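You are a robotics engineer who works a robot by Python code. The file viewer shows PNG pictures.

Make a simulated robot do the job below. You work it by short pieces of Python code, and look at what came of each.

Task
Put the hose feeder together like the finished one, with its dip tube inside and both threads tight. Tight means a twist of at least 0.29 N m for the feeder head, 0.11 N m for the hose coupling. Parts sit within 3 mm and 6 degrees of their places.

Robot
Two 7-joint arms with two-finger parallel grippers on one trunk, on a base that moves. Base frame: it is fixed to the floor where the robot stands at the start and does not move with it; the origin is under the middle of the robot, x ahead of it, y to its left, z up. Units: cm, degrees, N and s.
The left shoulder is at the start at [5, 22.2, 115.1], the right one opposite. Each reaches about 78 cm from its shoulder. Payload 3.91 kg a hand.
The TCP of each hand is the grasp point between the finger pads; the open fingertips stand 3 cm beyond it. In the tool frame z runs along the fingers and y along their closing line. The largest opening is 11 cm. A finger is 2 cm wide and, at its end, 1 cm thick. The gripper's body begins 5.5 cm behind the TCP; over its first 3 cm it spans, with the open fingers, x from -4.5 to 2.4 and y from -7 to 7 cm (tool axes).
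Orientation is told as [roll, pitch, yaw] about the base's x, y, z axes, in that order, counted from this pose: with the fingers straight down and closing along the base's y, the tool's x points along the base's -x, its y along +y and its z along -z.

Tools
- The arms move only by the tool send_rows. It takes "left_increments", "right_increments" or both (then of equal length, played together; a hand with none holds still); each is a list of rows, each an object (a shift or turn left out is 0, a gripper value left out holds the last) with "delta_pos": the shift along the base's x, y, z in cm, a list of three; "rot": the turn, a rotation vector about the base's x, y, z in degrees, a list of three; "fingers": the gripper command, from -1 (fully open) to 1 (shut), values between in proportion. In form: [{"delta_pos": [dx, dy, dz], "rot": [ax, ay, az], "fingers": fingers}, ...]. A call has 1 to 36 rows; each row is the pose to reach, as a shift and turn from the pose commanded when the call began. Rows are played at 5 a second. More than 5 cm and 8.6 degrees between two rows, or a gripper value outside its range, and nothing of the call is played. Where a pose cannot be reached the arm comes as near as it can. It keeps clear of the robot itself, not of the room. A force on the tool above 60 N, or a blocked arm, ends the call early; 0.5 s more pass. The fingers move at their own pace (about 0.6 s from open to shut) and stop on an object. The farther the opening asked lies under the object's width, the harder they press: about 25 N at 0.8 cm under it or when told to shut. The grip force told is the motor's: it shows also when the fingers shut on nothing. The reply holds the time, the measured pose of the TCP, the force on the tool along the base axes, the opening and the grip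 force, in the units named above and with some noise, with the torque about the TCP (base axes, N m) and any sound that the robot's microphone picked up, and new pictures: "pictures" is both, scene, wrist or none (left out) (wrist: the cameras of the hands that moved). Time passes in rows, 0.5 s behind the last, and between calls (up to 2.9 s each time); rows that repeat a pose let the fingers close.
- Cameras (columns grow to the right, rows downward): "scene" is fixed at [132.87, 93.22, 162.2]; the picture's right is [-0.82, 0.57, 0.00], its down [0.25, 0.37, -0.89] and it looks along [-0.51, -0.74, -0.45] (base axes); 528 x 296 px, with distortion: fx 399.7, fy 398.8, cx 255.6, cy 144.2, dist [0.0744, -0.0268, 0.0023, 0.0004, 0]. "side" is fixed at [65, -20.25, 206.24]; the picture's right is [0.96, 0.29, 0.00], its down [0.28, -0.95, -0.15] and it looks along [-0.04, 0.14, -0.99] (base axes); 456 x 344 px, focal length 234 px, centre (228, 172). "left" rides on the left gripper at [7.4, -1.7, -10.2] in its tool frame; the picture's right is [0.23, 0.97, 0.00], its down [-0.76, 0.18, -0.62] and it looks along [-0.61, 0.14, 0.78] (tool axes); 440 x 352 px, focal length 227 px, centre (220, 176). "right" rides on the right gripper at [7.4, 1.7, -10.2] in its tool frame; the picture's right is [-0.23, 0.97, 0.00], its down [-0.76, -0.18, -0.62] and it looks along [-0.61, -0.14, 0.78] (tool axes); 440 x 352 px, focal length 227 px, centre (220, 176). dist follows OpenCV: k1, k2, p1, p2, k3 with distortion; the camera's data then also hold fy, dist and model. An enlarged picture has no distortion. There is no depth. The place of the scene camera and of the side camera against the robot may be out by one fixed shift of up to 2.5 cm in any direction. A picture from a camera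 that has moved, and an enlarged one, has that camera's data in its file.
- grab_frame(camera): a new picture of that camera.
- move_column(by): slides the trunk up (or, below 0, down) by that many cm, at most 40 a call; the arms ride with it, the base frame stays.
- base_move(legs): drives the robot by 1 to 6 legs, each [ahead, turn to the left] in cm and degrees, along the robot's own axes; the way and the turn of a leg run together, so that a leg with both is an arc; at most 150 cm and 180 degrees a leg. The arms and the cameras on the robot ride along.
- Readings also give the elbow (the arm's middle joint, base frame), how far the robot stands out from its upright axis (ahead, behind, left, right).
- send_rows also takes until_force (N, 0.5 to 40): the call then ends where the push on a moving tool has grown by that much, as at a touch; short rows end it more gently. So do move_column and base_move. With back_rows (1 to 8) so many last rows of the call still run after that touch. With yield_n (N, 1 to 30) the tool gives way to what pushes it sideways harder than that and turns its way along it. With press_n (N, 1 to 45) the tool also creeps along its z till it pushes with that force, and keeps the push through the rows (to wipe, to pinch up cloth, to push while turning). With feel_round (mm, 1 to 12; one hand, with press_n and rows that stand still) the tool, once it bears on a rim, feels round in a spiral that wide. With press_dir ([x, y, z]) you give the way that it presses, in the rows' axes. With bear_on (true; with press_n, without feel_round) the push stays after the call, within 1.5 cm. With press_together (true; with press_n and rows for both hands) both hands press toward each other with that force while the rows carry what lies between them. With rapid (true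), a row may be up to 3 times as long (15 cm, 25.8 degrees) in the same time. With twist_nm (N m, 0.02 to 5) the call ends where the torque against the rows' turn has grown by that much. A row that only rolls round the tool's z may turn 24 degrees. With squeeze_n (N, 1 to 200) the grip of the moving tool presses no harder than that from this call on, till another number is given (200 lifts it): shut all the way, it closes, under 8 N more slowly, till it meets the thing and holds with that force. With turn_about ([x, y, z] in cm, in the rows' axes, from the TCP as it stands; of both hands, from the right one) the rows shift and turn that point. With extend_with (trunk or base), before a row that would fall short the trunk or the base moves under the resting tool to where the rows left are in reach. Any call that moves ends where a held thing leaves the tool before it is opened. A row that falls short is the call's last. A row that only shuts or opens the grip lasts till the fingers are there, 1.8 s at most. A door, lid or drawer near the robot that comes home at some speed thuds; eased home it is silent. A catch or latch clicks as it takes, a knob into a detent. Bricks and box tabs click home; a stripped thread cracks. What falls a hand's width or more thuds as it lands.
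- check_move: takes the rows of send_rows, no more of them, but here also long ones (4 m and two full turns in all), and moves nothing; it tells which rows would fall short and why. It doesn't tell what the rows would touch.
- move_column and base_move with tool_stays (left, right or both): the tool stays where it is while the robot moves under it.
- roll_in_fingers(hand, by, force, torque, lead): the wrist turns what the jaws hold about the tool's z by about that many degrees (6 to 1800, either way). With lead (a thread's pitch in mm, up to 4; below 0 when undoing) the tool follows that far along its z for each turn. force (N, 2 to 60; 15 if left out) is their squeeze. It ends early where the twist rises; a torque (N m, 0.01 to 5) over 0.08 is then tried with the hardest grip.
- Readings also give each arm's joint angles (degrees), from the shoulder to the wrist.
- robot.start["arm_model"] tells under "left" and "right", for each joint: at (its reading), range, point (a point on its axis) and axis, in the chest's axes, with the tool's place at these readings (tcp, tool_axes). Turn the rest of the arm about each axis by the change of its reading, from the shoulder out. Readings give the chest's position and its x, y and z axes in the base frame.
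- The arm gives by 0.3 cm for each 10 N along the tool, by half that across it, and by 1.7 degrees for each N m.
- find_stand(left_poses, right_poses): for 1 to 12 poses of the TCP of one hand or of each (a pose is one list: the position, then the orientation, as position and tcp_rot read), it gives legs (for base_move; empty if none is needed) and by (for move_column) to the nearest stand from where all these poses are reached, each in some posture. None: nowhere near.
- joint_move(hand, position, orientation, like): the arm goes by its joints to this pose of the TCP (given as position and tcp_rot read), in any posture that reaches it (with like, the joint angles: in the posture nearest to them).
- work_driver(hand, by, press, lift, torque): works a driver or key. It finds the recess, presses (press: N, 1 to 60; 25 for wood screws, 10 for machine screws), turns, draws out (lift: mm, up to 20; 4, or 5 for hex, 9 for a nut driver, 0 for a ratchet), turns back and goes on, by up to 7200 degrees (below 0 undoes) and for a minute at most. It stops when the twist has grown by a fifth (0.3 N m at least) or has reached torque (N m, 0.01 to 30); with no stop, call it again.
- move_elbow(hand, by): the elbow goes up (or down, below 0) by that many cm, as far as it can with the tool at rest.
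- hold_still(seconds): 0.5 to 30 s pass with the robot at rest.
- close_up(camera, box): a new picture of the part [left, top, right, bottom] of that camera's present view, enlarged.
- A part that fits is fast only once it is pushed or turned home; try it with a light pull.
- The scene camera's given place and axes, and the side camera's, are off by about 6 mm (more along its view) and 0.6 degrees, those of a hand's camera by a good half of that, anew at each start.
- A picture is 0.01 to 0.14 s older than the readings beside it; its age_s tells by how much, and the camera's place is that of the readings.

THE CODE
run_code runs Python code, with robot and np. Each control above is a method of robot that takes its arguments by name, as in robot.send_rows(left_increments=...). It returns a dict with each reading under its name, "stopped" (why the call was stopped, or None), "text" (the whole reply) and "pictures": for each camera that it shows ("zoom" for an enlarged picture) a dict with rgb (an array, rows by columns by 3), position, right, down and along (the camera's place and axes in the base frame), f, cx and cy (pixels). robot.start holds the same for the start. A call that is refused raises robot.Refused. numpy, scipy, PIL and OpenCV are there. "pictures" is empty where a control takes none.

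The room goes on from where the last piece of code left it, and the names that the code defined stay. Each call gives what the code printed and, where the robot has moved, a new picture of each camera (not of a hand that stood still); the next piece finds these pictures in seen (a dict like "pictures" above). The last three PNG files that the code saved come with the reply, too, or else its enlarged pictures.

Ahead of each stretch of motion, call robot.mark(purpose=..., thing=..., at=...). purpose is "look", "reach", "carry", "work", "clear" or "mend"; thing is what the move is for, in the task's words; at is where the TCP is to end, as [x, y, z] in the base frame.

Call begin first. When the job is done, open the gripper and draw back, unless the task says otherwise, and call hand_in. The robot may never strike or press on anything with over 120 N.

Request:
begin()

```text
The code runs in /workdir/runs/start0.
time_s: 0.0
left_position: [23.73, 14.78, 120.77]
left_tcp_rot: [-0.2, 0.0, -0.1]
left_force: [-0.3, 0.2, -0.5]
left_torque: [0.0, 0.0, 0.0]
left_grip_width: 11.02
left_gripper_force: 0.1
left_joint angles: [143.0, 46.0, -90.3, 122.1, -38.1, 100.8, -98.6]
left_elbow: [18.53, 42.19, 132.88]
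right_position: [37.51, -15.03, 121.26]
right_tcp_rot: [0.1, 0.0, 0.1]
right_force: [-0.5, -0.3, -0.1]
right_torque: [0.0, -0.01, 0.0]
right_grip_width: 10.97
right_gripper_force: 0.1
right_joint angles: [117.5, 37.0, -76.4, 97.6, -61.7, 115.2, -110.2]
right_elbow: [26.95, -38.71, 126.8]
trunk travel left (down, up): [-39.3, 8.9]
robot x, y, heading: [0.27, -0.23, 0.1]
stands out: [41.9, 29.3, 48.1, 45.3]
chest position: [-0.03, 0.04, 115.15]
chest axes: [[1.0, 0.0, 0.0], [0.0, 1.0, 0.0], [0.0, 0.0, 1.0]]
at 0 s; pictures: scene, right, left, side
```

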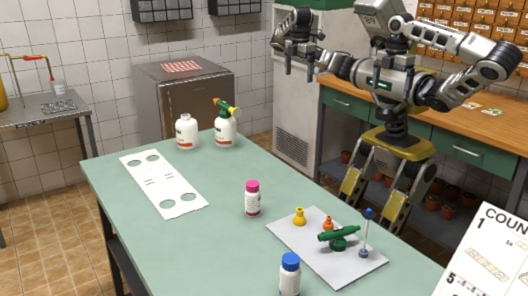

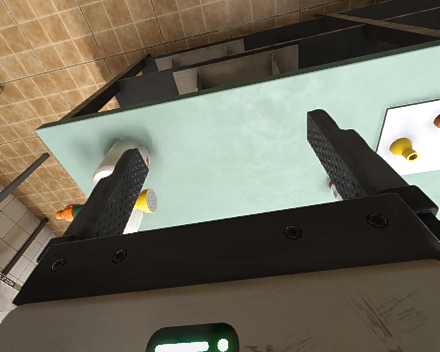

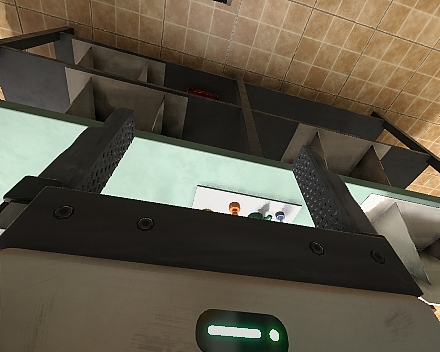

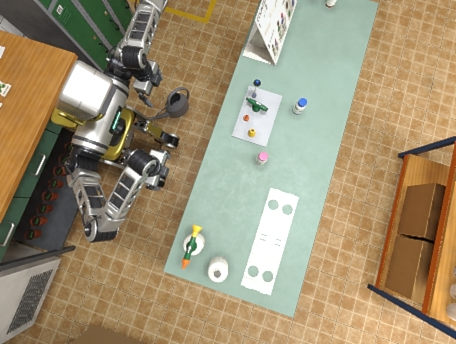

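```python
from PIL import Image
print(robot.start.keys())
print(robot.start['arm_model'])
def zoom(cam, box, name):
    r=robot.close_up(camera=cam, box=box)
    p=r['pictures']['zoom']
    Image.fromarray(p['rgb']).save(name+'.png')
    print(name,p['rgb'].shape,{k:v for k,v in p.items() if k!='rgb'})
    return p
Z={}
Z['a']=zoom('scene',[280,190,390,280],'a')
Z['b']=zoom('scene',[160,85,250,160],'b')
Z['c']=zoom('side',[225,72,295,148],'c')
```

```text
dict_keys(['stopped', 'text', 'time_s', 'left_position', 'left_tcp_rot', 'left_force', 'left_torque', 'left_grip_width', 'left_gripper_force', 'left_joint angles', 'left_elbow', 'right_position', 'right_tcp_rot', 'right_force', 'right_torque', 'right_grip_width', 'right_gripper_force', 'right_joint angles', 'right_elbow', 'trunk travel left (down, up)', 'robot x, y, heading', 'stands out', 'chest position', 'chest axes', 'pictures', 'arm_model'])
{'left': {'at': [143.0, 45.97, -90.29, 122.06, -38.07, 100.83, -98.64], 'range': [[-66.0, 170.0], [-23.0, 147.0], [-147.0, 147.0], [2.0, 144.0], [-164.0, 164.0], [-115.0, 115.0], [-172.0, 172.0]], 'point': [[5.0, 15.78, 0.0], [5.0, 22.22, 0.0], [8.73, 28.64, 4.96], [18.32, 42.23, 17.66], [20.86, 33.77, 20.95], [23.76, 14.76, 24.66], [23.77, 14.75, 19.16]], 'axis': [[0.0, -1.0, 0.0], [-0.7986, 0.0, 0.6018], [-0.4183, -0.719, -0.5551], [0.7964, 0.0035, -0.6048], [-0.1482, 0.9707, -0.1894], [0.9885, 0.1511, 0.0009], [-0.0011, 0.0015, 1.0]], 'slides': [False, False, False, False, False, False, False], 'tcp': [23.78, 14.73, 5.66], 'tool_axes': [[-1.0, -0.0008, -0.0011], [-0.0008, 1.0, -0.0015], [0.0011, -0.0015, -1.0]]}, 'right': {'at': [117.54, 36.96, -76.36, 97.58, -61.68, 115.16, -110.16], 'range': [[-66.0, 170.0], [-23.0, 147.0], [-147.0, 147.0], [2.0, 144.0], [-164.0, 164.0],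 [-115.0, 115.0], [-172.0, 172.0]], 'point': [[5.0, -15.78, 0.0], [5.0, -22.22, 0.0], [11.33, -27.59, 3.3], [26.9, -38.56, 11.95], [31.29, -31.73, 16.74], [37.4, -15.1, 25.09], [37.41, -15.09, 19.59]], 'axis': [[0.0, -1.0, 0.0], [0.4623, 0.0, -0.8867], [0.7085, -0.6013, 0.3694], [-0.575, -0.1884, 0.7962], [0.3121, 0.8491, 0.4262], [-0.9386, 0.3451, -0.0003], [0.0007, 0.001, -1.0]], 'slides': [False, False, False, False, False, False, False], 'tcp': [37.42, -15.08, 6.09], 'tool_axes': [[-1.0, 0.0006, -0.0007], [0.0006, 1.0, 0.001], [0.0007, 0.001, -1.0]]}}
a (296, 528, 3) {'position': array([132.87,  93.22, 162.2 ]), 'right': array([-0.822 ,  0.5694,  0.    ]), 'down': array([ 0.2547,  0.3677, -0.8944]), 'along': array([-0.5093, -0.7352, -0.4473]), 'f': 1325.8, 'cx': 3.0, 'cy': -150.6, 'age_s': 0.095}
b (296, 528, 3) {'position': array([132.87,  93.22, 162.2 ]), 'right': array([-0.822 ,  0.5694,  0.    ]), 'down': array([ 0.2547,  0.3677, -0.8944]), 'along': array([-0.5093, -0.7352, -0.4473]), 'f': 1575.2, 'cx': 462.5, 'cy': 233.6, 'age_s': 0.095}
c (344, 456, 3) {'position': array([ 65.  , -20.25, 206.24]), 'right': array([0.9583, 0.2858, 0.    ]), 'down': array([ 0.2828, -0.9481, -0.1451]), 'along': array([-0.0415,  0.139 , -0.9894]), 'f': 1060.6, 'cx': 83.2, 'cy': 452.6, 'age_s': 0.1}
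at 0 s; pictures: a.png, b.png, c.png
```

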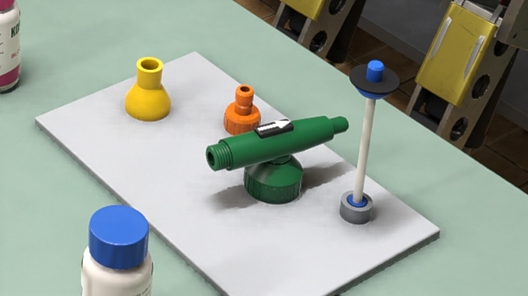

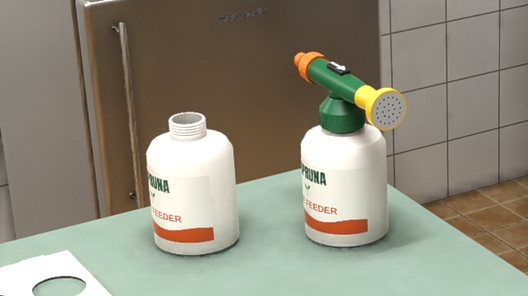

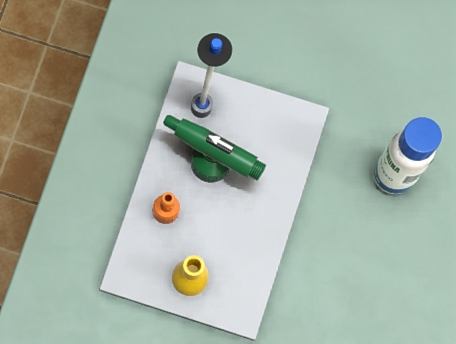

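```python
Z['d']=zoom('scene',[200,90,250,128],'d')
Z['e']=zoom('side',[172,218,240,290],'e')
Z['f']=zoom('scene',[310,200,385,262],'f')
for n in 'def':
    Image.fromarray(Z[n]['rgb']).resize((Z[n]['rgb'].shape[1]*2,Z[n]['rgb'].shape[0]*2),Image.LANCZOS).save(n+'.png')
```

```text
d (296, 528, 3) {'position': array([132.87,  93.22, 162.2 ]), 'right': array([-0.822 ,  0.5694,  0.    ]), 'down': array([ 0.2547,  0.3677, -0.8944]), 'along': array([-0.5093, -0.7352, -0.4473]), 'f': 3109.6, 'cx': 501.6, 'cy': 422.1, 'age_s': 0.095}
e (344, 456, 3) {'position': array([ 65.  , -20.25, 206.24]), 'right': array([0.9583, 0.2858, 0.    ]), 'down': array([ 0.2828, -0.9481, -0.1451]), 'along': array([-0.0415,  0.139 , -0.9894]), 'f': 1119.5, 'cx': 333.1, 'cy': -219.8, 'age_s': 0.1}
f (296, 528, 3) {'position': array([132.87,  93.22, 162.2 ]), 'right': array([-0.822 ,  0.5694,  0.    ]), 'down': array([ 0.2547,  0.3677, -0.8944]), 'along': array([-0.5093, -0.7352, -0.4473]), 'f': 1919.7, 'cx': -173.5, 'cy': -265.5, 'age_s': 0.095}
at 0 s; pictures: d.png, e.png, f.png
```

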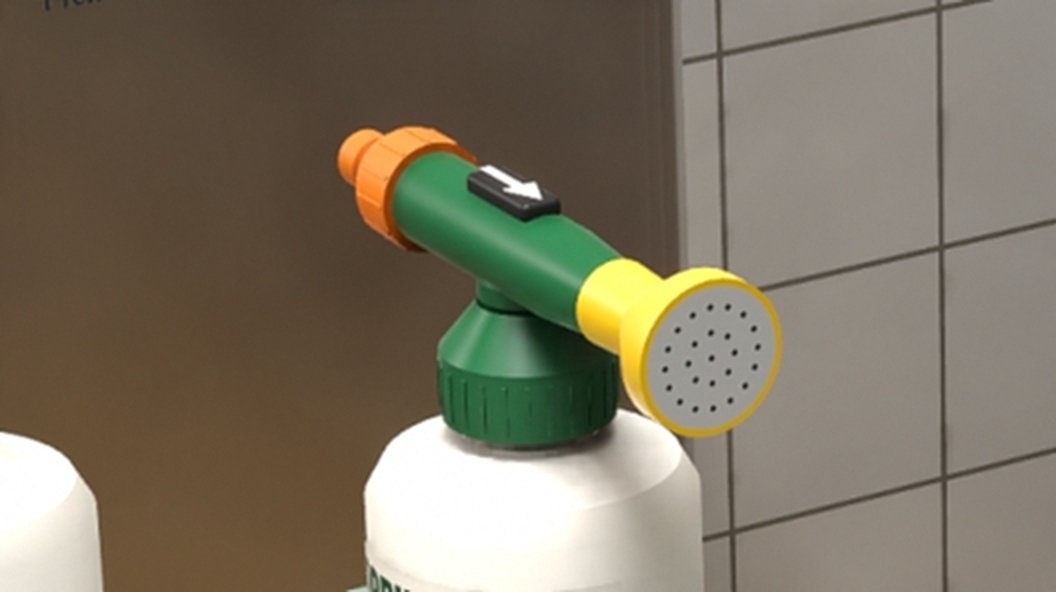

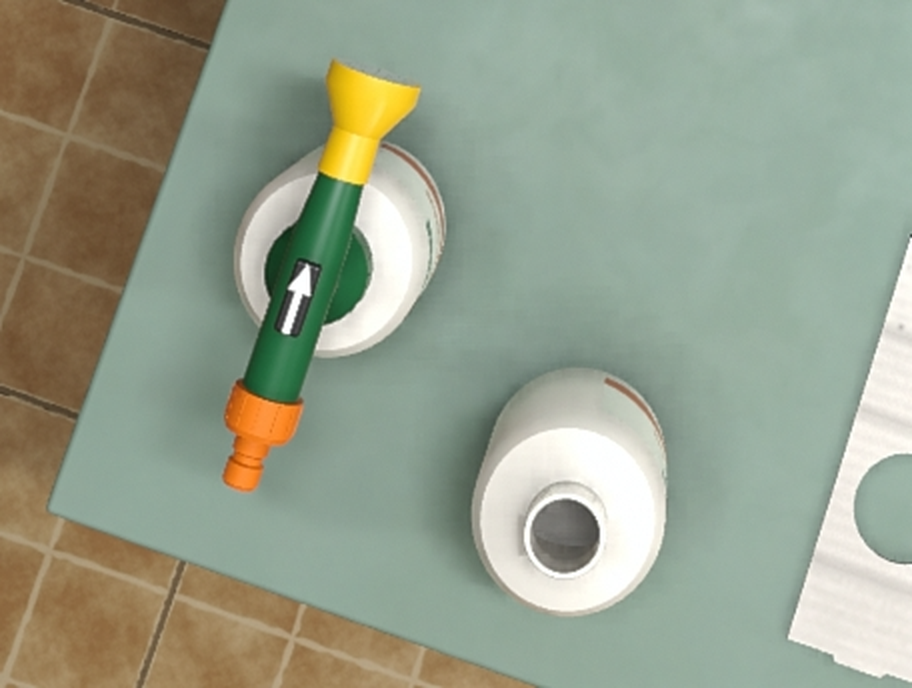

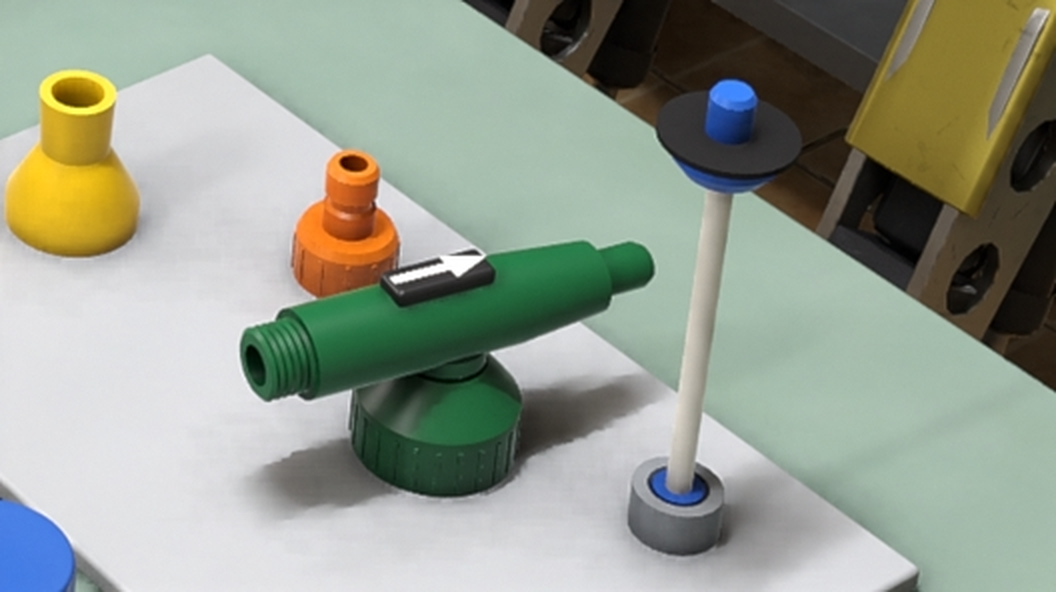

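```python
def ray(p,u,v):
    d=np.array(p['along'])+np.array(p['right'])*(u-p['cx'])/p['f']+np.array(p['down'])*(v-p['cy'])/p.get('fy',p['f'])
    return np.array(p['position'],float), d/np.linalg.norm(d)
def tri(*rs):
    A=np.zeros((3,3));b=np.zeros(3)
    for o,d in rs:
        M=np.eye(3)-np.outer(d,d);A+=M;b+=M@o
    x=np.linalg.solve(A,b)
    return np.round(x,2),[round(float(np.linalg.norm(np.cross(x-o,d))),2) for o,d in rs]
def proj(p,X):
    d=np.array(X,float)-p['position']
    z=d@p['along']
    return np.array([p['cx']+p['f']*(d@p['right'])/z, p['cy']+p.get('fy',p['f'])*(d@p['down'])/z])
def atz(p,u,v,z):
    o,d=ray(p,u,v);return np.round(o+d*(z-o[2])/d[2],2)
def show(p,name,s=2):
    Image.fromarray(p['rgb']).resize((int(p['rgb'].shape[1]*s),int(p['rgb'].shape[0]*s)),Image.LANCZOS).save(name+'.png')
print('rose top',tri(ray(Z['f'],78/2,91/2),ray(Z['c'],193.5,265)))
print('coupl top',tri(ray(Z['f'],353/2,162/2),ray(Z['c'],168.5,198)))
print('tube top',tri(ray(Z['f'],734/2,94/2),ray(Z['c'],216.5,44)))
print('head thr end',tri(ray(Z['f'],256/2,365/2),ray(Z['c'],262,172)))
print('head tip',tri(ray(Z['f'],646/2,263/2),ray(Z['c'],166,120.5)))
print('mat corners',tri(ray(Z['a'],196,52),ray(Z['c'],100,290)),tri(ray(Z['a'],36,119),ray(Z['c'],255,338)),tri(ray(Z['a'],440,230),ray(Z['c'],179,62)))
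print('bottle top',tri(ray(Z['b'],187,118),ray(Z['e'],562/2,535/2)))
print('fin arrow tip',tri(ray(Z['d'],543/2,200/2),ray(Z['e'],308/2,262/2)))
print('fin rose face',tri(ray(Z['d'],712/2,358/2),ray(Z['e'],376/2,73/2)))
print('fin coupling end',tri(ray(Z['d'],356/2,154/2),ray(Z['e'],240/2,486/2)))
Z['g']=zoom('side',[238,76,278,120],'g');show(Z['g'],'g')
Z['h']=zoom('side',[232,105,272,145],'h');show(Z['h'],'h')
Z['i']=zoom('scene',[165,105,205,155],'i');show(Z['i'],'i')
```

```text
rose top (array([65.96, 19.88, 91.31]), [0.01, 0.01])
coupl top (array([61.03, 26.92, 90.8 ]), [0.08, 0.08])
tube top (array([ 61.51,  40.47, 101.53]), [0.17, 0.17])
head thr end (array([70.41, 32.71, 91.35]), [0.07, 0.07])
head tip (array([58.08, 35.73, 91.29]), [0.25, 0.25])
mat corners (array([56.26, 15.66, 86.26]), [0.12, 0.12]) (array([75.22, 15.22, 86.27]), [0.03, 0.03]) (array([57.24, 45.67, 86.6 ]), [0.27, 0.27])
bottle top (array([ 68.96, -49.63,  98.86]), [0.21, 0.21])
fin arrow tip (array([ 54.71, -40.51, 103.98]), [0.24, 0.24])
fin rose face (array([ 54.9 , -32.04, 102.37]), [0.19, 0.19])
fin coupling end (array([ 54.6 , -50.88, 102.09]), [0.25, 0.25])
g (344, 456, 3) {'position': array([ 65.  , -20.25, 206.24]), 'right': array([0.9583, 0.2858, 0.    ]), 'down': array([ 0.2828, -0.9481, -0.1451]), 'along': array([-0.0415,  0.139 , -0.9894]), 'f': 1832.0, 'cx': -6.5, 'cy': 750.5, 'age_s': 0.1}
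h (344, 456, 3) {'position': array([ 65.  , -20.25, 206.24]), 'right': array([0.9583, 0.2858, 0.    ]), 'down': array([ 0.2828, -0.9481, -0.1451]), 'along': array([-0.0415,  0.139 , -0.9894]), 'f': 2015.2, 'cx': 21.6, 'cy': 576.2, 'age_s': 0.1}
i (296, 528, 3) {'position': array([132.87,  93.22, 162.2 ]), 'right': array([-0.822 ,  0.5694,  0.    ]), 'down': array([ 0.2547,  0.3677, -0.8944]), 'along': array([-0.5093, -0.7352, -0.4473]), 'f': 2368.0, 'cx': 681.2, 'cy': 232.3, 'age_s': 0.095}
at 0 s; pictures: g.png, h.png, i.png
```

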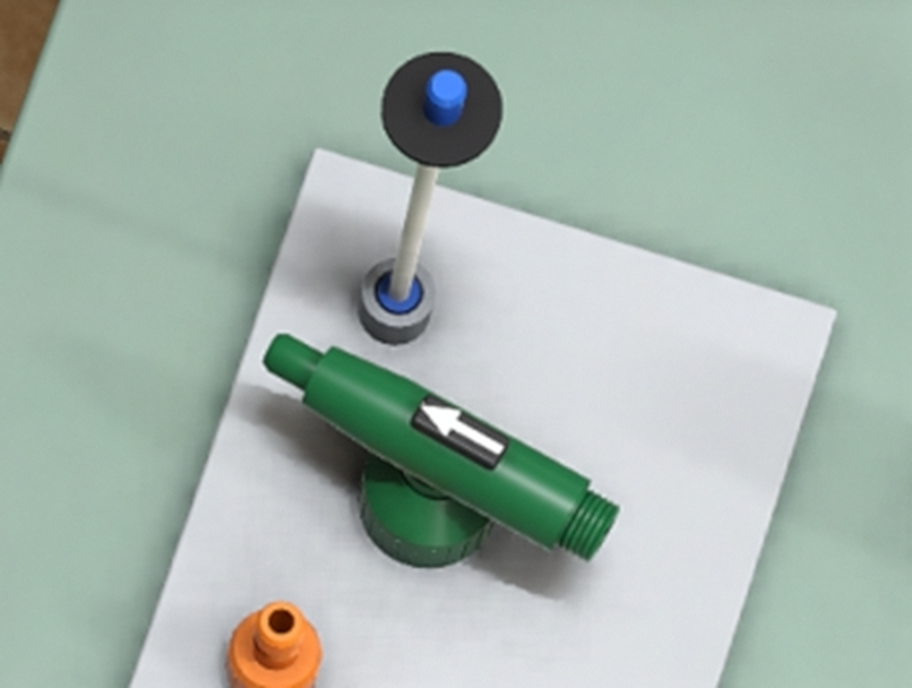

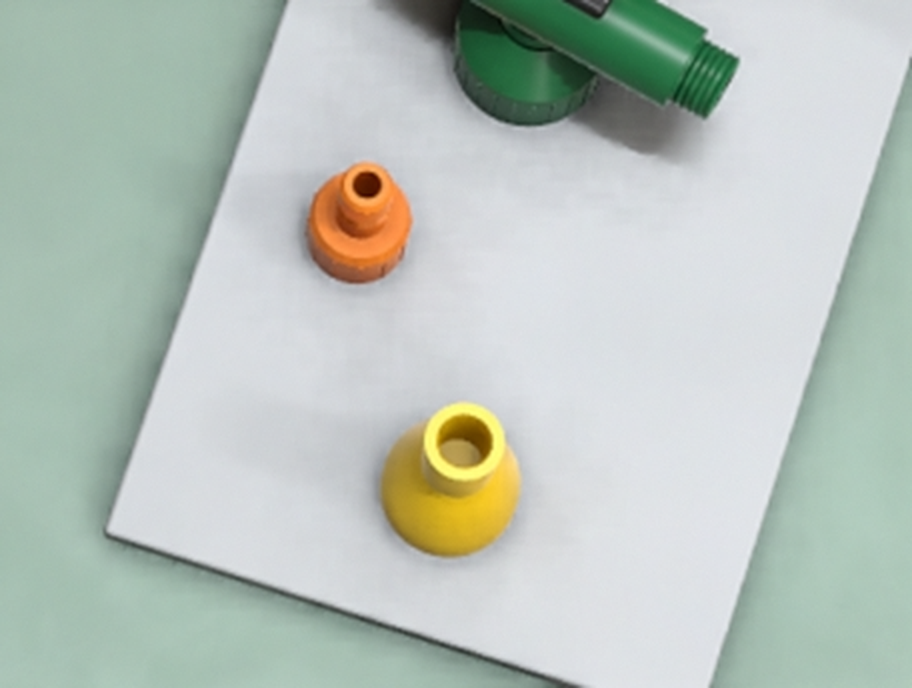

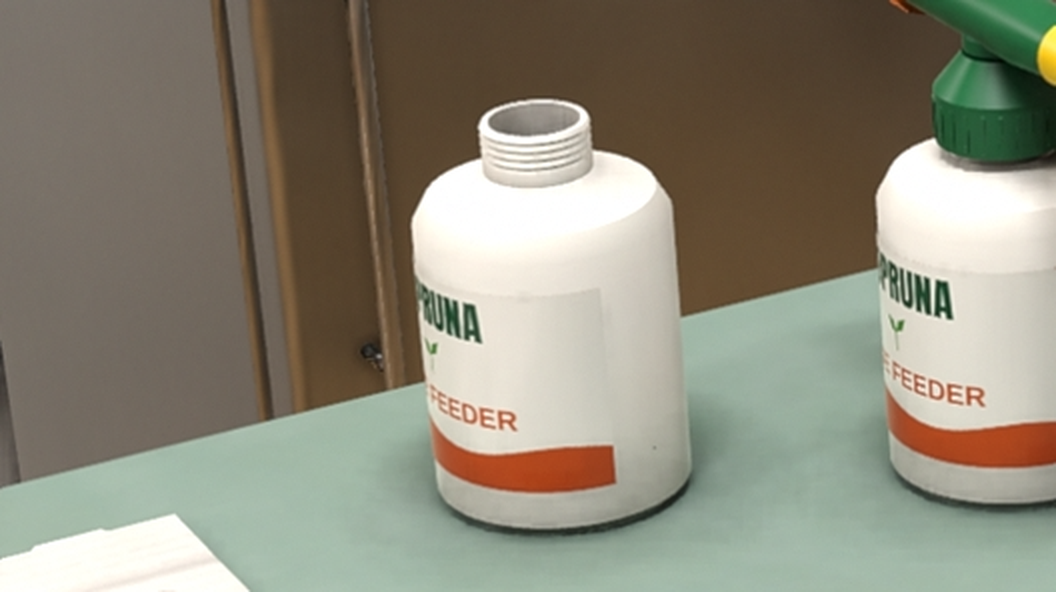

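```python
Z['j']=zoom('scene',[262,0,342,90],'j');show(Z['j'],'j')
Z['k']=zoom('side',[95,55,235,195],'k');show(Z['k'],'k')
Z['l']=zoom('scene',[300,100,470,260],'l');show(Z['l'],'l')
S0=robot.start['pictures']
for k,p in S0.items(): print(k,{a:b for a,b in p.items() if a!='rgb'})
print(atz(S0['side'],164,271,85.5),atz(S0['side'],293,317,85.5),atz(S0['side'],240,57,85.5),atz(S0['side'],378,2,85.5))
print(atz(S0['side'],177,102,15),atz(S0['side'],172,142,10))
```

```text
j (296, 528, 3) {'position': array([132.87,  93.22, 162.2 ]), 'right': array([-0.822 ,  0.5694,  0.    ]), 'down': array([ 0.2547,  0.3677, -0.8944]), 'along': array([-0.5093, -0.7352, -0.4473]), 'f': 1324.5, 'cx': 110.9, 'cy': 475.7, 'age_s': 0.095}
k (344, 456, 3) {'position': array([ 65.  , -20.25, 206.24]), 'right': array([0.9583, 0.2858, 0.    ]), 'down': array([ 0.2828, -0.9481, -0.1451]), 'along': array([-0.0415,  0.139 , -0.9894]), 'f': 575.8, 'cx': 382.8, 'cy': 287.5, 'age_s': 0.1}
l (296, 528, 3) {'position': array([132.87,  93.22, 162.2 ]), 'right': array([-0.822 ,  0.5694,  0.    ]), 'down': array([ 0.2547,  0.3677, -0.8944]), 'along': array([-0.5093, -0.7352, -0.4473]), 'f': 743.3, 'cx': 27.4, 'cy': 82.2, 'age_s': 0.095}
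scene {'position': array([132.87,  93.22, 162.2 ]), 'right': array([-0.822 ,  0.5694,  0.    ]), 'down': array([ 0.2547,  0.3677, -0.8944]), 'along': array([-0.5093, -0.7352, -0.4473]), 'f': 399.7, 'cx': 255.6, 'cy': 144.2, 'fy': 398.8, 'dist': array([ 0.0744, -0.0268,  0.0023,  0.0004,  0.    ]), 'model': 'radial', 'age_s': 0.095}
right {'position': array([ 29.93, -13.35, 131.38]), 'right': array([2.281e-01, 9.736e-01, 4.000e-04]), 'down': array([ 0.7609, -0.1785,  0.6239]), 'along': array([ 0.6075, -0.142 , -0.7815]), 'f': 226.9, 'cx': 220.0, 'cy': 176.0, 'age_s': 0.083}
left {'position': array([ 16.37,  13.07, 131.05]), 'right': array([-0.2288,  0.9735, -0.0012]), 'down': array([0.7599, 0.1793, 0.6249]), 'along': array([ 0.6084,  0.1421, -0.7808]), 'f': 226.9, 'cx': 220.0, 'cy': 176.0, 'age_s': 0.093}
side {'position': array([ 65.  , -20.25, 206.24]), 'right': array([0.9583, 0.2858, 0.    ]), 'down': array([ 0.2828, -0.9481, -0.1451]), 'along': array([-0.0415,  0.139 , -0.9894]), 'f': 234.3, 'cx': 228.0, 'cy': 172.0, 'age_s': 0.1}
[ 43.88 -59.28  85.5 ] [109.68 -61.47  85.5 ] [47.74 61.15 85.5 ] [115.09 117.66  85.5 ]
[-2.63 52.53 15.  ] [ 2.99 18.58 10.  ]
at 0 s; pictures: j.png, k.png, l.png
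```

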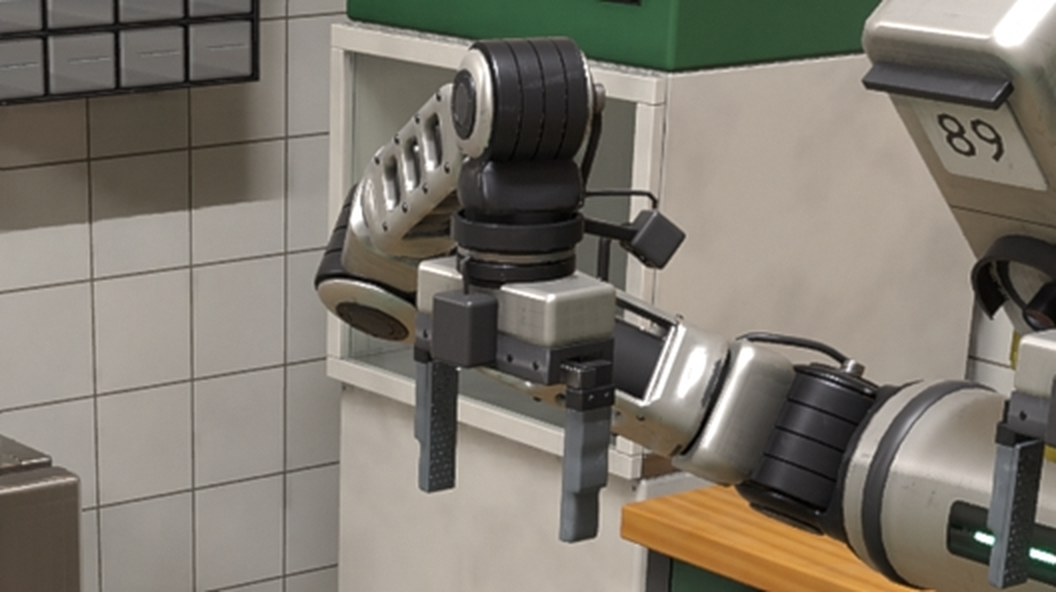

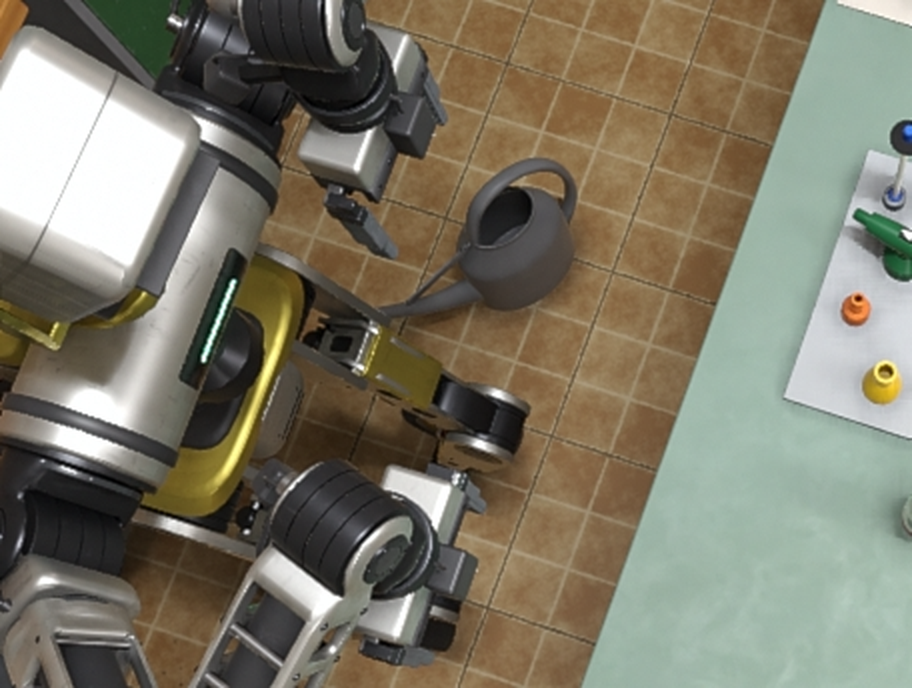

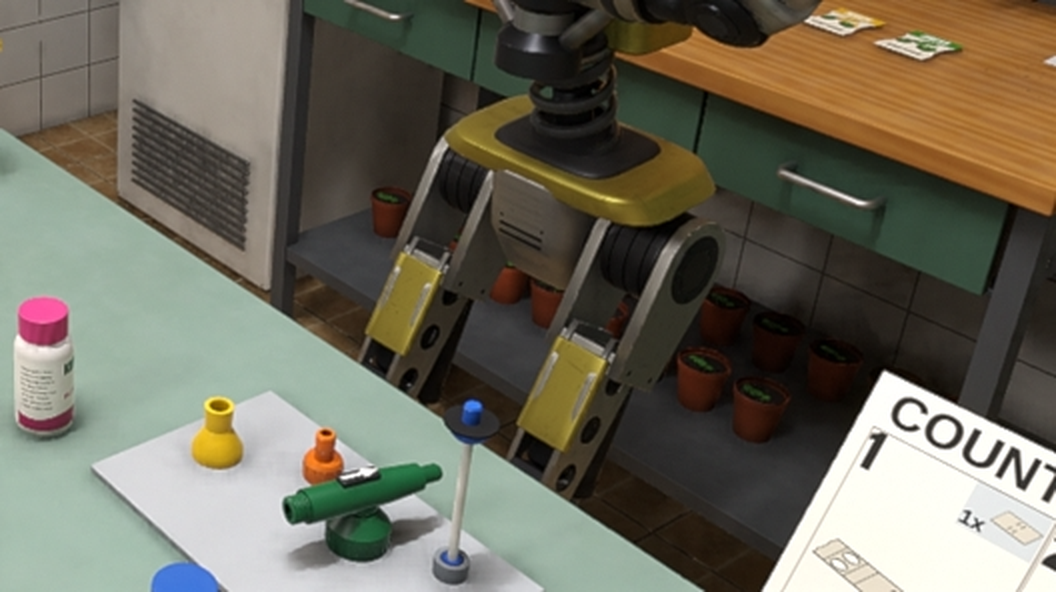

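```python
Z['m']=zoom('right',[365,92,440,182],'m');show(Z['m'],'m')
Z['n']=zoom('left',[190,170,305,235],'n');show(Z['n'],'n')
Z['o']=zoom('right',[30,115,170,235],'o');show(Z['o'],'o')
```

```text
m (352, 440, 3) {'position': array([ 29.93, -13.35, 131.38]), 'right': array([2.281e-01, 9.736e-01, 4.000e-04]), 'down': array([ 0.7609, -0.1785,  0.6239]), 'along': array([ 0.6075, -0.142 , -0.7815]), 'f': 887.3, 'cx': -420.4, 'cy': 328.5, 'age_s': 0.083}
n (352, 440, 3) {'position': array([ 16.37,  13.07, 131.05]), 'right': array([-0.2288,  0.9735, -0.0012]), 'down': array([0.7599, 0.1793, 0.6249]), 'along': array([ 0.6084,  0.1421, -0.7808]), 'f': 868.0, 'cx': 114.8, 'cy': 74.6, 'age_s': 0.093}
o (352, 440, 3) {'position': array([ 29.93, -13.35, 131.38]), 'right': array([2.281e-01, 9.736e-01, 4.000e-04]), 'down': array([ 0.7609, -0.1785,  0.6239]), 'along': array([ 0.6075, -0.142 , -0.7815]), 'f': 665.5, 'cx': 572.0, 'cy': 178.9, 'age_s': 0.083}
at 0 s; pictures: m.png, n.png, o.png
```

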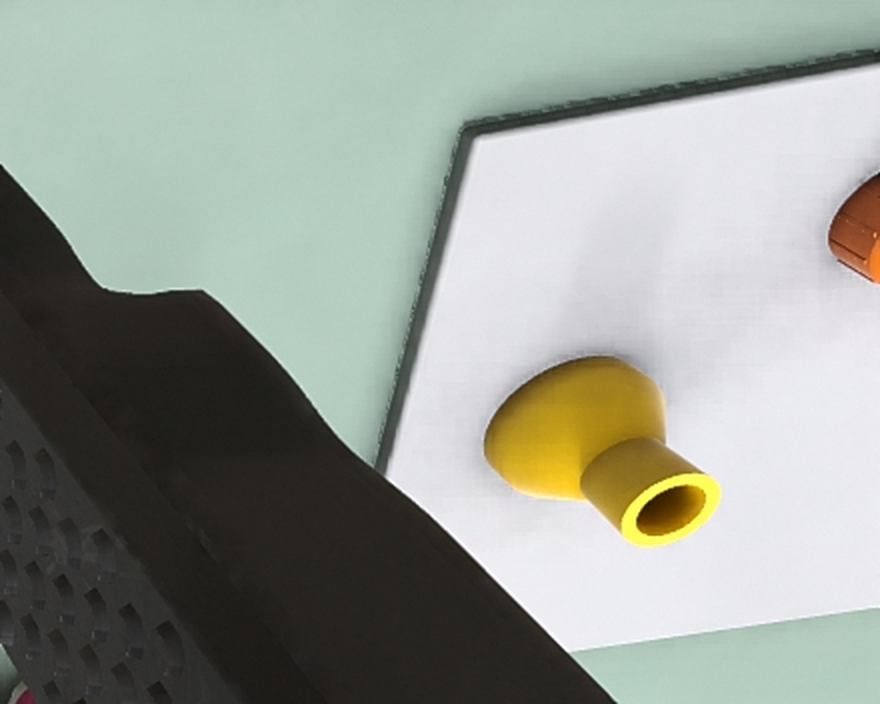

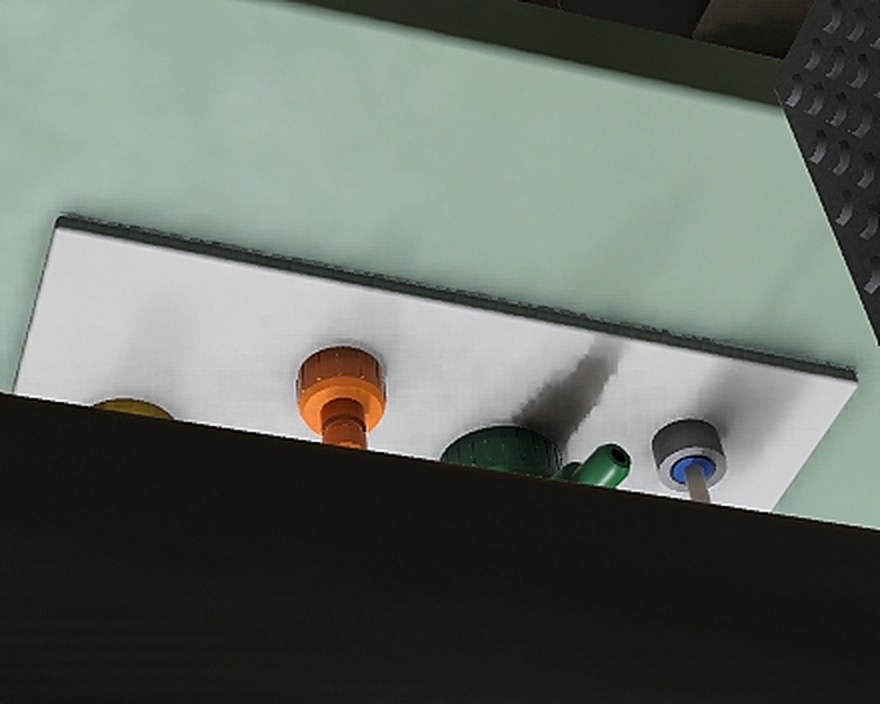

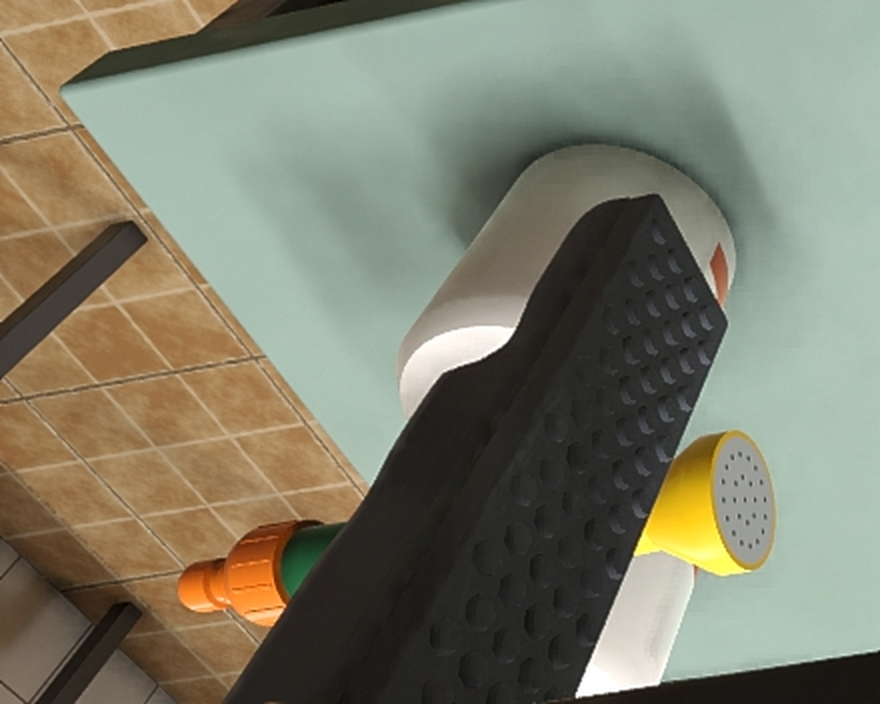

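```python
Z['p']=zoom('scene',[278,52,322,88],'p');show(Z['p'],'p')
Z['q']=zoom('scene',[365,48,420,104],'q');show(Z['q'],'q')
Z['r']=zoom('side',[125,60,175,115],'r');show(Z['r'],'r')
for s in (-1,1):
    print(2*proj(Z['p'],[37.45,-15.06+6*s,118.25]),2*proj(Z['q'],[23.75,14.76+6*s,117.8]),2*proj(Z['r'],[23.75,14.76+6*s,117.8]))
```

```text
p (296, 528, 3) {'position': array([132.87,  93.22, 162.2 ]), 'right': array([-0.822 ,  0.5694,  0.    ]), 'down': array([ 0.2547,  0.3677, -0.8944]), 'along': array([-0.5093, -0.7352, -0.4473]), 'f': 3294.7, 'cx': -100.8, 'cy': 759.7, 'age_s': 0.095}
q (296, 528, 3) {'position': array([132.87,  93.22, 162.2 ]), 'right': array([-0.822 ,  0.5694,  0.    ]), 'down': array([ 0.2547,  0.3677, -0.8944]), 'along': array([-0.5093, -0.7352, -0.4473]), 'f': 2123.6, 'cx': -455.6, 'cy': 508.4, 'age_s': 0.095}
r (344, 456, 3) {'position': array([ 65.  , -20.25, 206.24]), 'right': array([0.9583, 0.2858, 0.    ]), 'down': array([ 0.2828, -0.9481, -0.1451]), 'along': array([-0.0415,  0.139 , -0.9894]), 'f': 1465.6, 'cx': 715.9, 'cy': 700.5, 'age_s': 0.1}
[376.71010843 350.36327236] [373.64942328 425.79728639] [449.81220623 573.09268022]
[726.13682786 481.14774337] [687.19536997 530.89046275] [572.98371411 236.2864193 ]
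at 0 s; pictures: p.png, q.png, r.png
```

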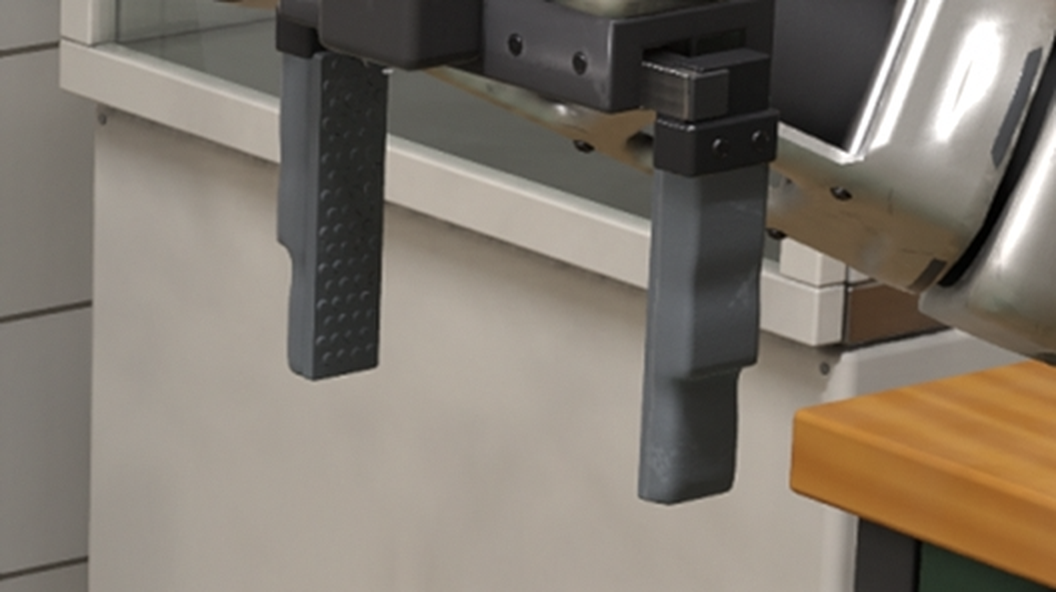

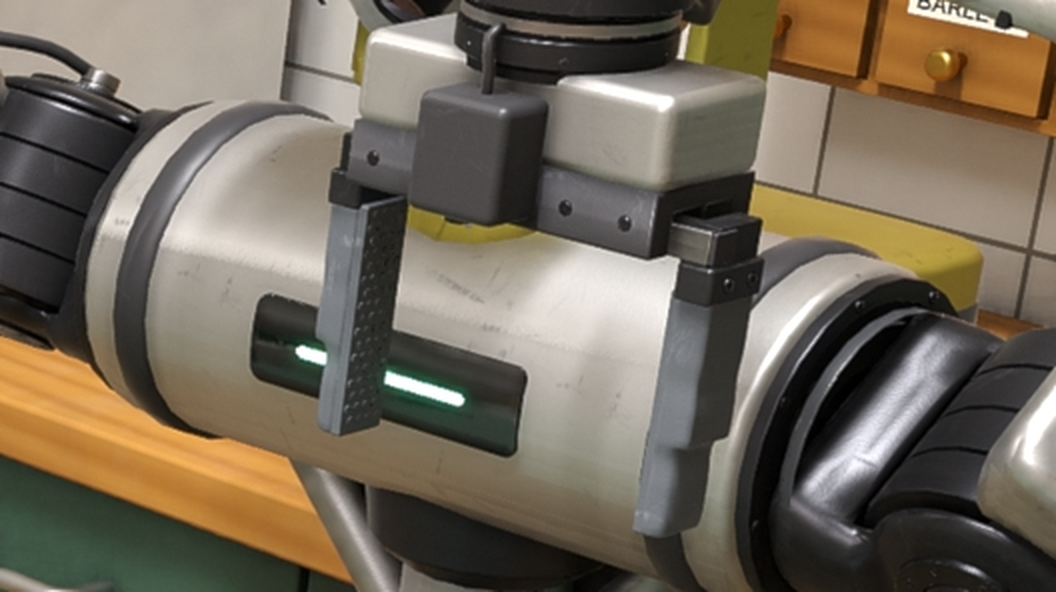

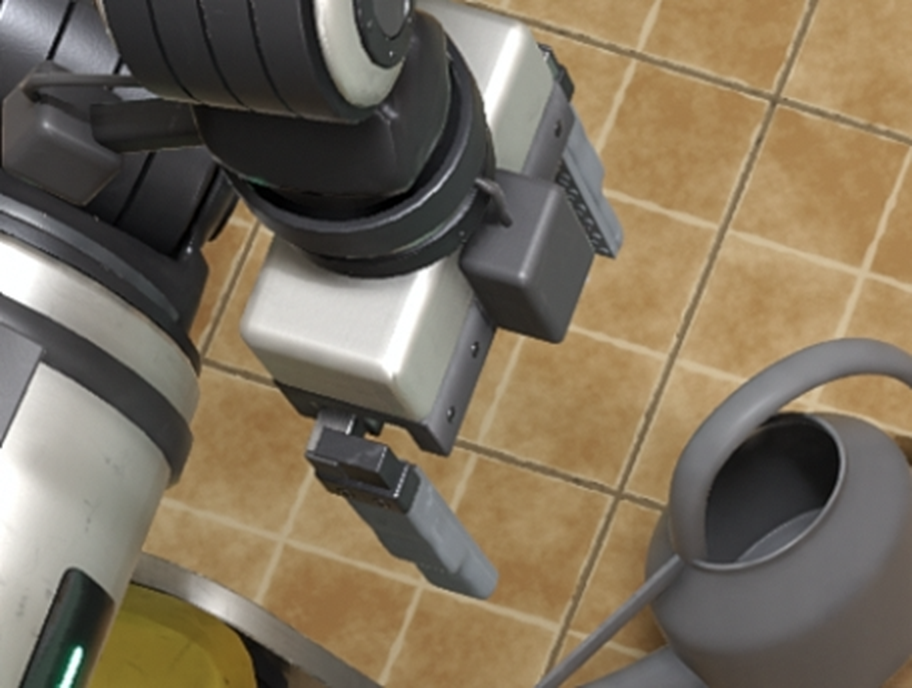

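```python
from scipy.spatial.transform import Rotation as Rot
from scipy.optimize import least_squares
CAM={}
for k in 'abdfijlpq': CAM[k]='scene'
for k in 'ceghkr': CAM[k]='side'
CAM.update(m='right',o='right',n='left')
def corr(p,e):
    R=np.array([p['right'],p['down'],p['along']]).T
    U,_,V=np.linalg.svd(R);R=U@V
    q=dict(p);q['position']=np.array(p['position'])+R@e[:3]
    R2=R@Rot.from_rotvec(np.radians(e[3:6])).as_matrix()
    q['right'],q['down'],q['along']=R2.T
    return q
OBS=[] # name,pic,u,v (native px),sigma
def ob(n,k,u,v,s=2,sg=1.0): OBS.append((n,k,(u+.5)/s-.5+0.5,(v+.5)/s-.5+0.5,sg))
KN={}
ob('rose','f',78,91);ob('rose','h',464,441);ob('rose','m',671,509)
ob('coup','f',353,162);ob('coup','h',367,184);ob('coup','g',281,621)
ob('tube','f',734,93);ob('tube','g',446,86)
ob('stand','f',679,484,sg=1.5);ob('stand','g',399,292,sg=1.5);ob('stand','n',692,469,sg=1.5)
ob('tip','n',619,456);ob('tip','f',646,263,sg=3);ob('tip','g',272,350,sg=3)
ob('thr','f',255,365);ob('thr','g',606,533,sg=2)
ob('m1','f',210,54);ob('m1','h',106,531);ob('m1','m',473,135);ob('m1','n',57,226)
ob('m2','a',36,119,1);ob('m2','c',255,338,1)
ob('m3','f',918,570);ob('m3','g',315,149);ob('m3','n',858,381)
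ob('bot','i',535,118);ob('bot','e',562,535)
ob('farrow','d',543,200);ob('farrow','e',308,262)
ob('frose','d',712,358);ob('frose','e',376,73,sg=2);ob('frose','o',744,500)
ob('tc','e',48,511);ob('tc','o',61,90)
def kn(n,X,s=0.1): KN[n]=(np.array(X,float),s)
kn('r1',[38.45,-20.56,118.25]);kn('r2',[36.45,-20.56,118.25]);kn('r3',[38.45,-9.56,118.25])
kn('l1',[24.75,9.26,117.8]);kn('l2',[22.75,9.26,117.8]);kn('l3',[24.75,20.26,117.8])
ob('r1','p',313,379);ob('r2','p',378,367);ob('r3','p',639,497);ob('r1','o',727,322);ob('r2','o',658,195)
ob('l1','q',338,435);ob('l2','q',380,425);ob('l3','q',634,529);ob('l3','r',613,258);ob('l3','n',776,92)
CN=['scene','side','left','right']
SAMEZ=[('m1','m2'),('m1','m3')]
def BA(verbose=True):
    global E,P
    names=sorted({o[0] for o in OBS})
    X0=[]
    for n in names:
        if n in KN: X0.append(KN[n][0])
        else: X0.append(tri(*[ray(Z[o[1]],o[2],o[3]) for o in OBS if o[0]==n])[0])
    x0=np.r_[np.zeros(27),np.ravel(X0)]
    def res(x):
        e={c:x[6*i:6*i+6] for i,c in enumerate(CN)};sh=x[24:27]
        Pt={n:x[27+3*i:30+3*i] for i,n in enumerate(names)}
        r=[];cc={}
        for n,k,u,v,sg in OBS:
            if k not in cc: cc[k]=corr(Z[k],e[CAM[k]])
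            d=np.linalg.norm(Pt[n]-cc[k]['position'])
            s=sg*0.7
            if CAM[k] in('left','right'): s=np.hypot(s,Z[k]['f']*np.hypot(0.05/d,0.001))
            r+=list((proj(cc[k],Pt[n])-[u,v])/s)
        for n,(X,s) in KN.items():
            if n in Pt: r+=list((Pt[n]-X)/s)
        for c in CN:
            if c in('scene','side'):
                p=S0[c];R=np.array([p['right'],p['down'],p['along']]).T
                r+=list((e[c][:3]-R.T@sh)/[.5,.5,.9])+list(e[c][3:]/0.5)
            else: r+=list(e[c][:3]/.3)+list(e[c][3:]/0.3)
        r+=list(sh/1.3)
        for a,b in SAMEZ: r.append((Pt[a][2]-Pt[b][2])/0.03)
        return np.array(r)
    s=least_squares(res,x0,loss='soft_l1',f_scale=2)
    x=s.x;cov=np.linalg.inv(s.jac.T@s.jac);sd=np.sqrt(np.diag(cov))
    E={c:x[6*i:6*i+6] for i,c in enumerate(CN)}
    P={n:x[27+3*i:30+3*i] for i,n in enumerate(names)}
    if verbose:
        for c in CN: print(c,np.round(E[c],2))
        for i,n in enumerate(names): print(n,np.round(P[n],2),np.round(sd[27+3*i:30+3*i],2))
    r=res(x)
    print('cost',s.cost,[(o[0],o[1],np.round(r[2*i:2*i+2],1)) for i,o in enumerate(OBS) if np.abs(r[2*i:2*i+2]).max()>2])
def C(k): return corr(Z[k],E[CAM[k]])
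BA()
```

```text
scene [ 1.08  0.65  0.89  0.47 -0.09  0.43]
side [-0.52 -0.31  0.6   0.12  0.04 -0.36]
left [ 0.09 -0.09 -0.14 -0.12 -0.42  0.12]
right [ 0.1  -0.02 -0.03 -0.04 -0.18  0.12]
bot [ 68.41 -48.56  99.98] [0.17 0.22 0.16]
coup [60.32 27.08 91.02] [0.14 0.13 0.14]
farrow [ 54.28 -39.69 104.86] [0.14 0.18 0.13]
frose [ 54.42 -31.32 103.15] [0.12 0.13 0.11]
l1 [ 24.79   9.19 117.84] [0.09 0.08 0.06]
l2 [ 22.79   9.21 117.8 ] [0.09 0.08 0.06]
l3 [ 24.71  20.35 117.86] [0.08 0.08 0.07]
m1 [55.64 15.86 86.72] [0.13 0.12 0.14]
m2 [74.5  15.48 86.72] [0.16 0.16 0.14]
m3 [56.45 45.7  86.72] [0.17 0.15 0.14]
r1 [ 38.44 -20.59 118.23] [0.07 0.07 0.06]
r2 [ 36.53 -20.59 118.2 ] [0.07 0.07 0.06]
r3 [ 38.37  -9.47 118.22] [0.08 0.09 0.06]
rose [65.29 20.08 91.63] [0.14 0.14 0.14]
stand [60.73 40.65 88.33] [0.17 0.15 0.16]
tc [ 43.47 -59.07  85.28] [0.19 0.26 0.33]
thr [69.72 32.84 91.57] [0.17 0.16 0.17]
tip [57.36 35.91 91.48] [0.17 0.15 0.17]
tube [ 60.7   40.64 101.55] [0.15 0.14 0.14]
cost 7.878785904329638 []
at 0 s; pictures: none, as the robot has not moved
```

```python
def prof(k,u,v,A,ax=(0,0,1),s=2):
    o,d=ray(C(k),u/s,v/s);ax=np.array(ax,float);ax/=np.linalg.norm(ax);A=np.array(A,float)
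    n=np.cross(d,ax);n/=np.linalg.norm(n)
    r=(o-A)@n
    t=np.linalg.lstsq(np.c_[ax,-d],o-A-r*n,rcond=None)[0][0]
    return round(float(t),2),round(float(r),2)
def pl(name,k,pts,A,ax=(0,0,1)): print(name,[prof(k,u,v,A,ax) for u,v in pts])
B=np.r_[P['bot'][:2],0]
pl('bottle','i',[(479,124),(590,117),(484,172),(593,163),(413,222),(673,205),(440,488),(692,470)],B)
pl('rose','f',[(39,91),(117,92),(42,148),(111,148),(6,200),(139,200),(7,222),(137,222)],np.r_[P['rose'][:2],0])
pl('coup','f',[(326,166),(380,167),(325,192),(378,193),(323,225),(376,226),(294,240),(400,241),(292,275)],np.r_[P['coup'][:2],0])
pl('tube','f',[(709,97),(758,99),(705,130),(754,132),(657,131),(802,138),(675,160),(706,195),(732,196),(650,484),(708,485),(631,484),(725,487),(628,524),(721,527)],np.r_[P['tube'][:2],0])
hax=P['thr']-P['tip'];hax[2]=0;print(np.linalg.norm(hax),np.degrees(np.arctan2(hax[1],hax[0])));hax/=np.linalg.norm(hax)
pl('barrel','g',[(283,334),(264,368),(322,351),(305,388),(330,346),(303,400),(420,384),(385,455),(589,481),(552,548),(619,507),(592,560),(420,410),(500,458)],P['tip'],hax)
cc=tri(ray(C('f'),437/2,400/2),ray(C('g'),427/2,497/2));print(cc, (cc[0]-P['tip'])@hax)
pl('collar','f',[(353,397),(523,402),(350,440),(516,446),(487,357),(487,366)],np.r_[cc[0][:2],0])
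fax=np.array([0.015,1,0])
pl('fin','e',[(331,60),(420,88),(333,130),(379,143),(320,172),(365,185),(237,380),(303,403),(226,420),(293,443),(223,480),(256,492),(308,262)],P['frose'],fax)
pk=tri(ray(C('l'),44/2,308/2),ray(corr(S0['side'],E['side']),263,157));print('pink',pk)
print('blue',tri(ray(C('a'),118,224),ray(C('c'),422,135)))
fc=tri(ray(C('d'),528/2,352/2),ray(C('e'),319/2,270/2));print(fc)
pl('fincollar','d',[(438,355),(441,410),(617,400),(476,300),(365,490),(700,475)],np.r_[fc[0][:2],0])
```

```text
bottle [(99.95, -1.95), (99.89, 1.86), (98.15, -1.93), (98.17, 1.82), (96.53, -4.52), (96.4, 4.47), (86.2, -4.54), (86.03, 4.41)]
rose [(91.55, -1.22), (91.71, 1.17), (89.41, -1.05), (89.59, 1.08), (87.35, -2.1), (87.71, 2.04), (86.5, -2.04), (86.86, 2.02)]
coup [(90.77, -0.82), (90.97, 0.78), (89.81, -0.79), (90.01, 0.79), (88.57, -0.76), (88.78, 0.82), (87.89, -1.6), (88.35, 1.58), (86.56, -1.57)]
tube [(101.3, -0.63), (101.5, 0.6), (100.24, -0.62), (100.45, 0.62), (99.96, -1.84), (100.55, 1.84), (99.12, -1.28), (98.17, -0.37), (98.29, 0.3), (88.14, -0.79), (88.51, 0.75), (88.01, -1.29), (88.57, 1.21), (86.58, -1.23), (87.16, 1.26)]
12.733449074735569 -13.986608522759818
barrel [(0.11, -0.54), (0.08, 0.68), (1.52, -0.68), (1.61, 0.6), (1.68, -0.94), (1.74, 0.96), (4.91, -1.28), (5.01, 1.21), (11.33, -1.22), (11.35, 1.18), (12.6, -0.97), (12.69, 0.89), (5.32, -0.57), (8.4, -0.49)]
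(array([63.59, 34.  , 88.17]), [0.1, 0.1]) 6.508877485418376
collar [(87.9, -2.28), (88.66, 2.49), (86.32, -2.25), (87.04, 2.44), (90.03, 1.36), (89.71, 1.38)]
fin [(-0.1, -2.08), (-0.08, 2.09), (-2.97, -1.01), (-2.91, 1.12), (-4.87, -0.96), (-4.82, 1.11), (-14.34, -1.52), (-14.44, 1.54), (-16.07, -1.42), (-16.16, 1.67), (-18.49, -0.72), (-18.56, 0.81), (-8.7, -0.21)]
pink (array([73.49,  7.2 , 97.19]), [0.09, 0.09])
blue (array([84.82, 39.31, 97.35]), [0.08, 0.08])
(array([ 54.36, -40.75, 100.29]), [0.02, 0.02])
fincollar [(100.32, -2.36), (98.75, -2.36), (98.84, 2.34), (101.83, -1.29), (96.57, -4.49), (96.62, 4.49)]
at 0 s; pictures: none, as the robot has not moved
```

```python
Z['s']=zoom('left',[0,0,440,240],'s');CAM['s']='left';show(Z['s'],'s')
Z['t']=zoom('right',[0,0,440,200],'t');CAM['t']='right';show(Z['t'],'t')
print('knee top',tri(ray(C('l'),540/2,440/2),ray(C('k'),432/2,388/2)))
for z in (10,30,40,50): print(z,atz(C('k'),525/2,425/2,z))
L=[[60.7,40.6,103.5,0,0,90],[56,-3,119,0,0,90],[63.6,34.3,93,0,0,166],[56,-3,105,0,0,0]]
Rr=[[68.4,-48.6,101,0,0,0],[56,-3,101,0,0,0],[60.3,27.1,90,0,0,0],[65.3,20.1,106,0,0,0]]
print(robot.find_stand(left_poses=L,right_poses=Rr))
```

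```text
s (352, 440, 3) {'position': array([ 16.37,  13.07, 131.05]), 'right': array([-0.2288,  0.9735, -0.0012]), 'down': array([0.7599, 0.1793, 0.6249]), 'along': array([ 0.6084,  0.1421, -0.7808]), 'f': 226.9, 'cx': 220.0, 'cy': 176.0, 'age_s': 0.093}
t (352, 440, 3) {'position': array([ 29.93, -13.35, 131.38]), 'right': array([2.281e-01, 9.736e-01, 4.000e-04]), 'down': array([ 0.7609, -0.1785,  0.6239]), 'along': array([ 0.6075, -0.142 , -0.7815]), 'f': 226.9, 'cx': 220.0, 'cy': 176.0, 'age_s': 0.083}
knee top (array([ 9.  , 11.83, 59.07]), [0.12, 0.12])
10 [ 8.13 21.02 10.  ]
30 [13.88 16.82 30.  ]
40 [16.75 14.73 40.  ]
50 [19.63 12.63 50.  ]
{'stopped': None, 'text': 'legs: None\nby: None', 'legs': None, 'by': None, 'pictures': {}}
at 0 s; pictures: scene, side, s.png, t.png
```

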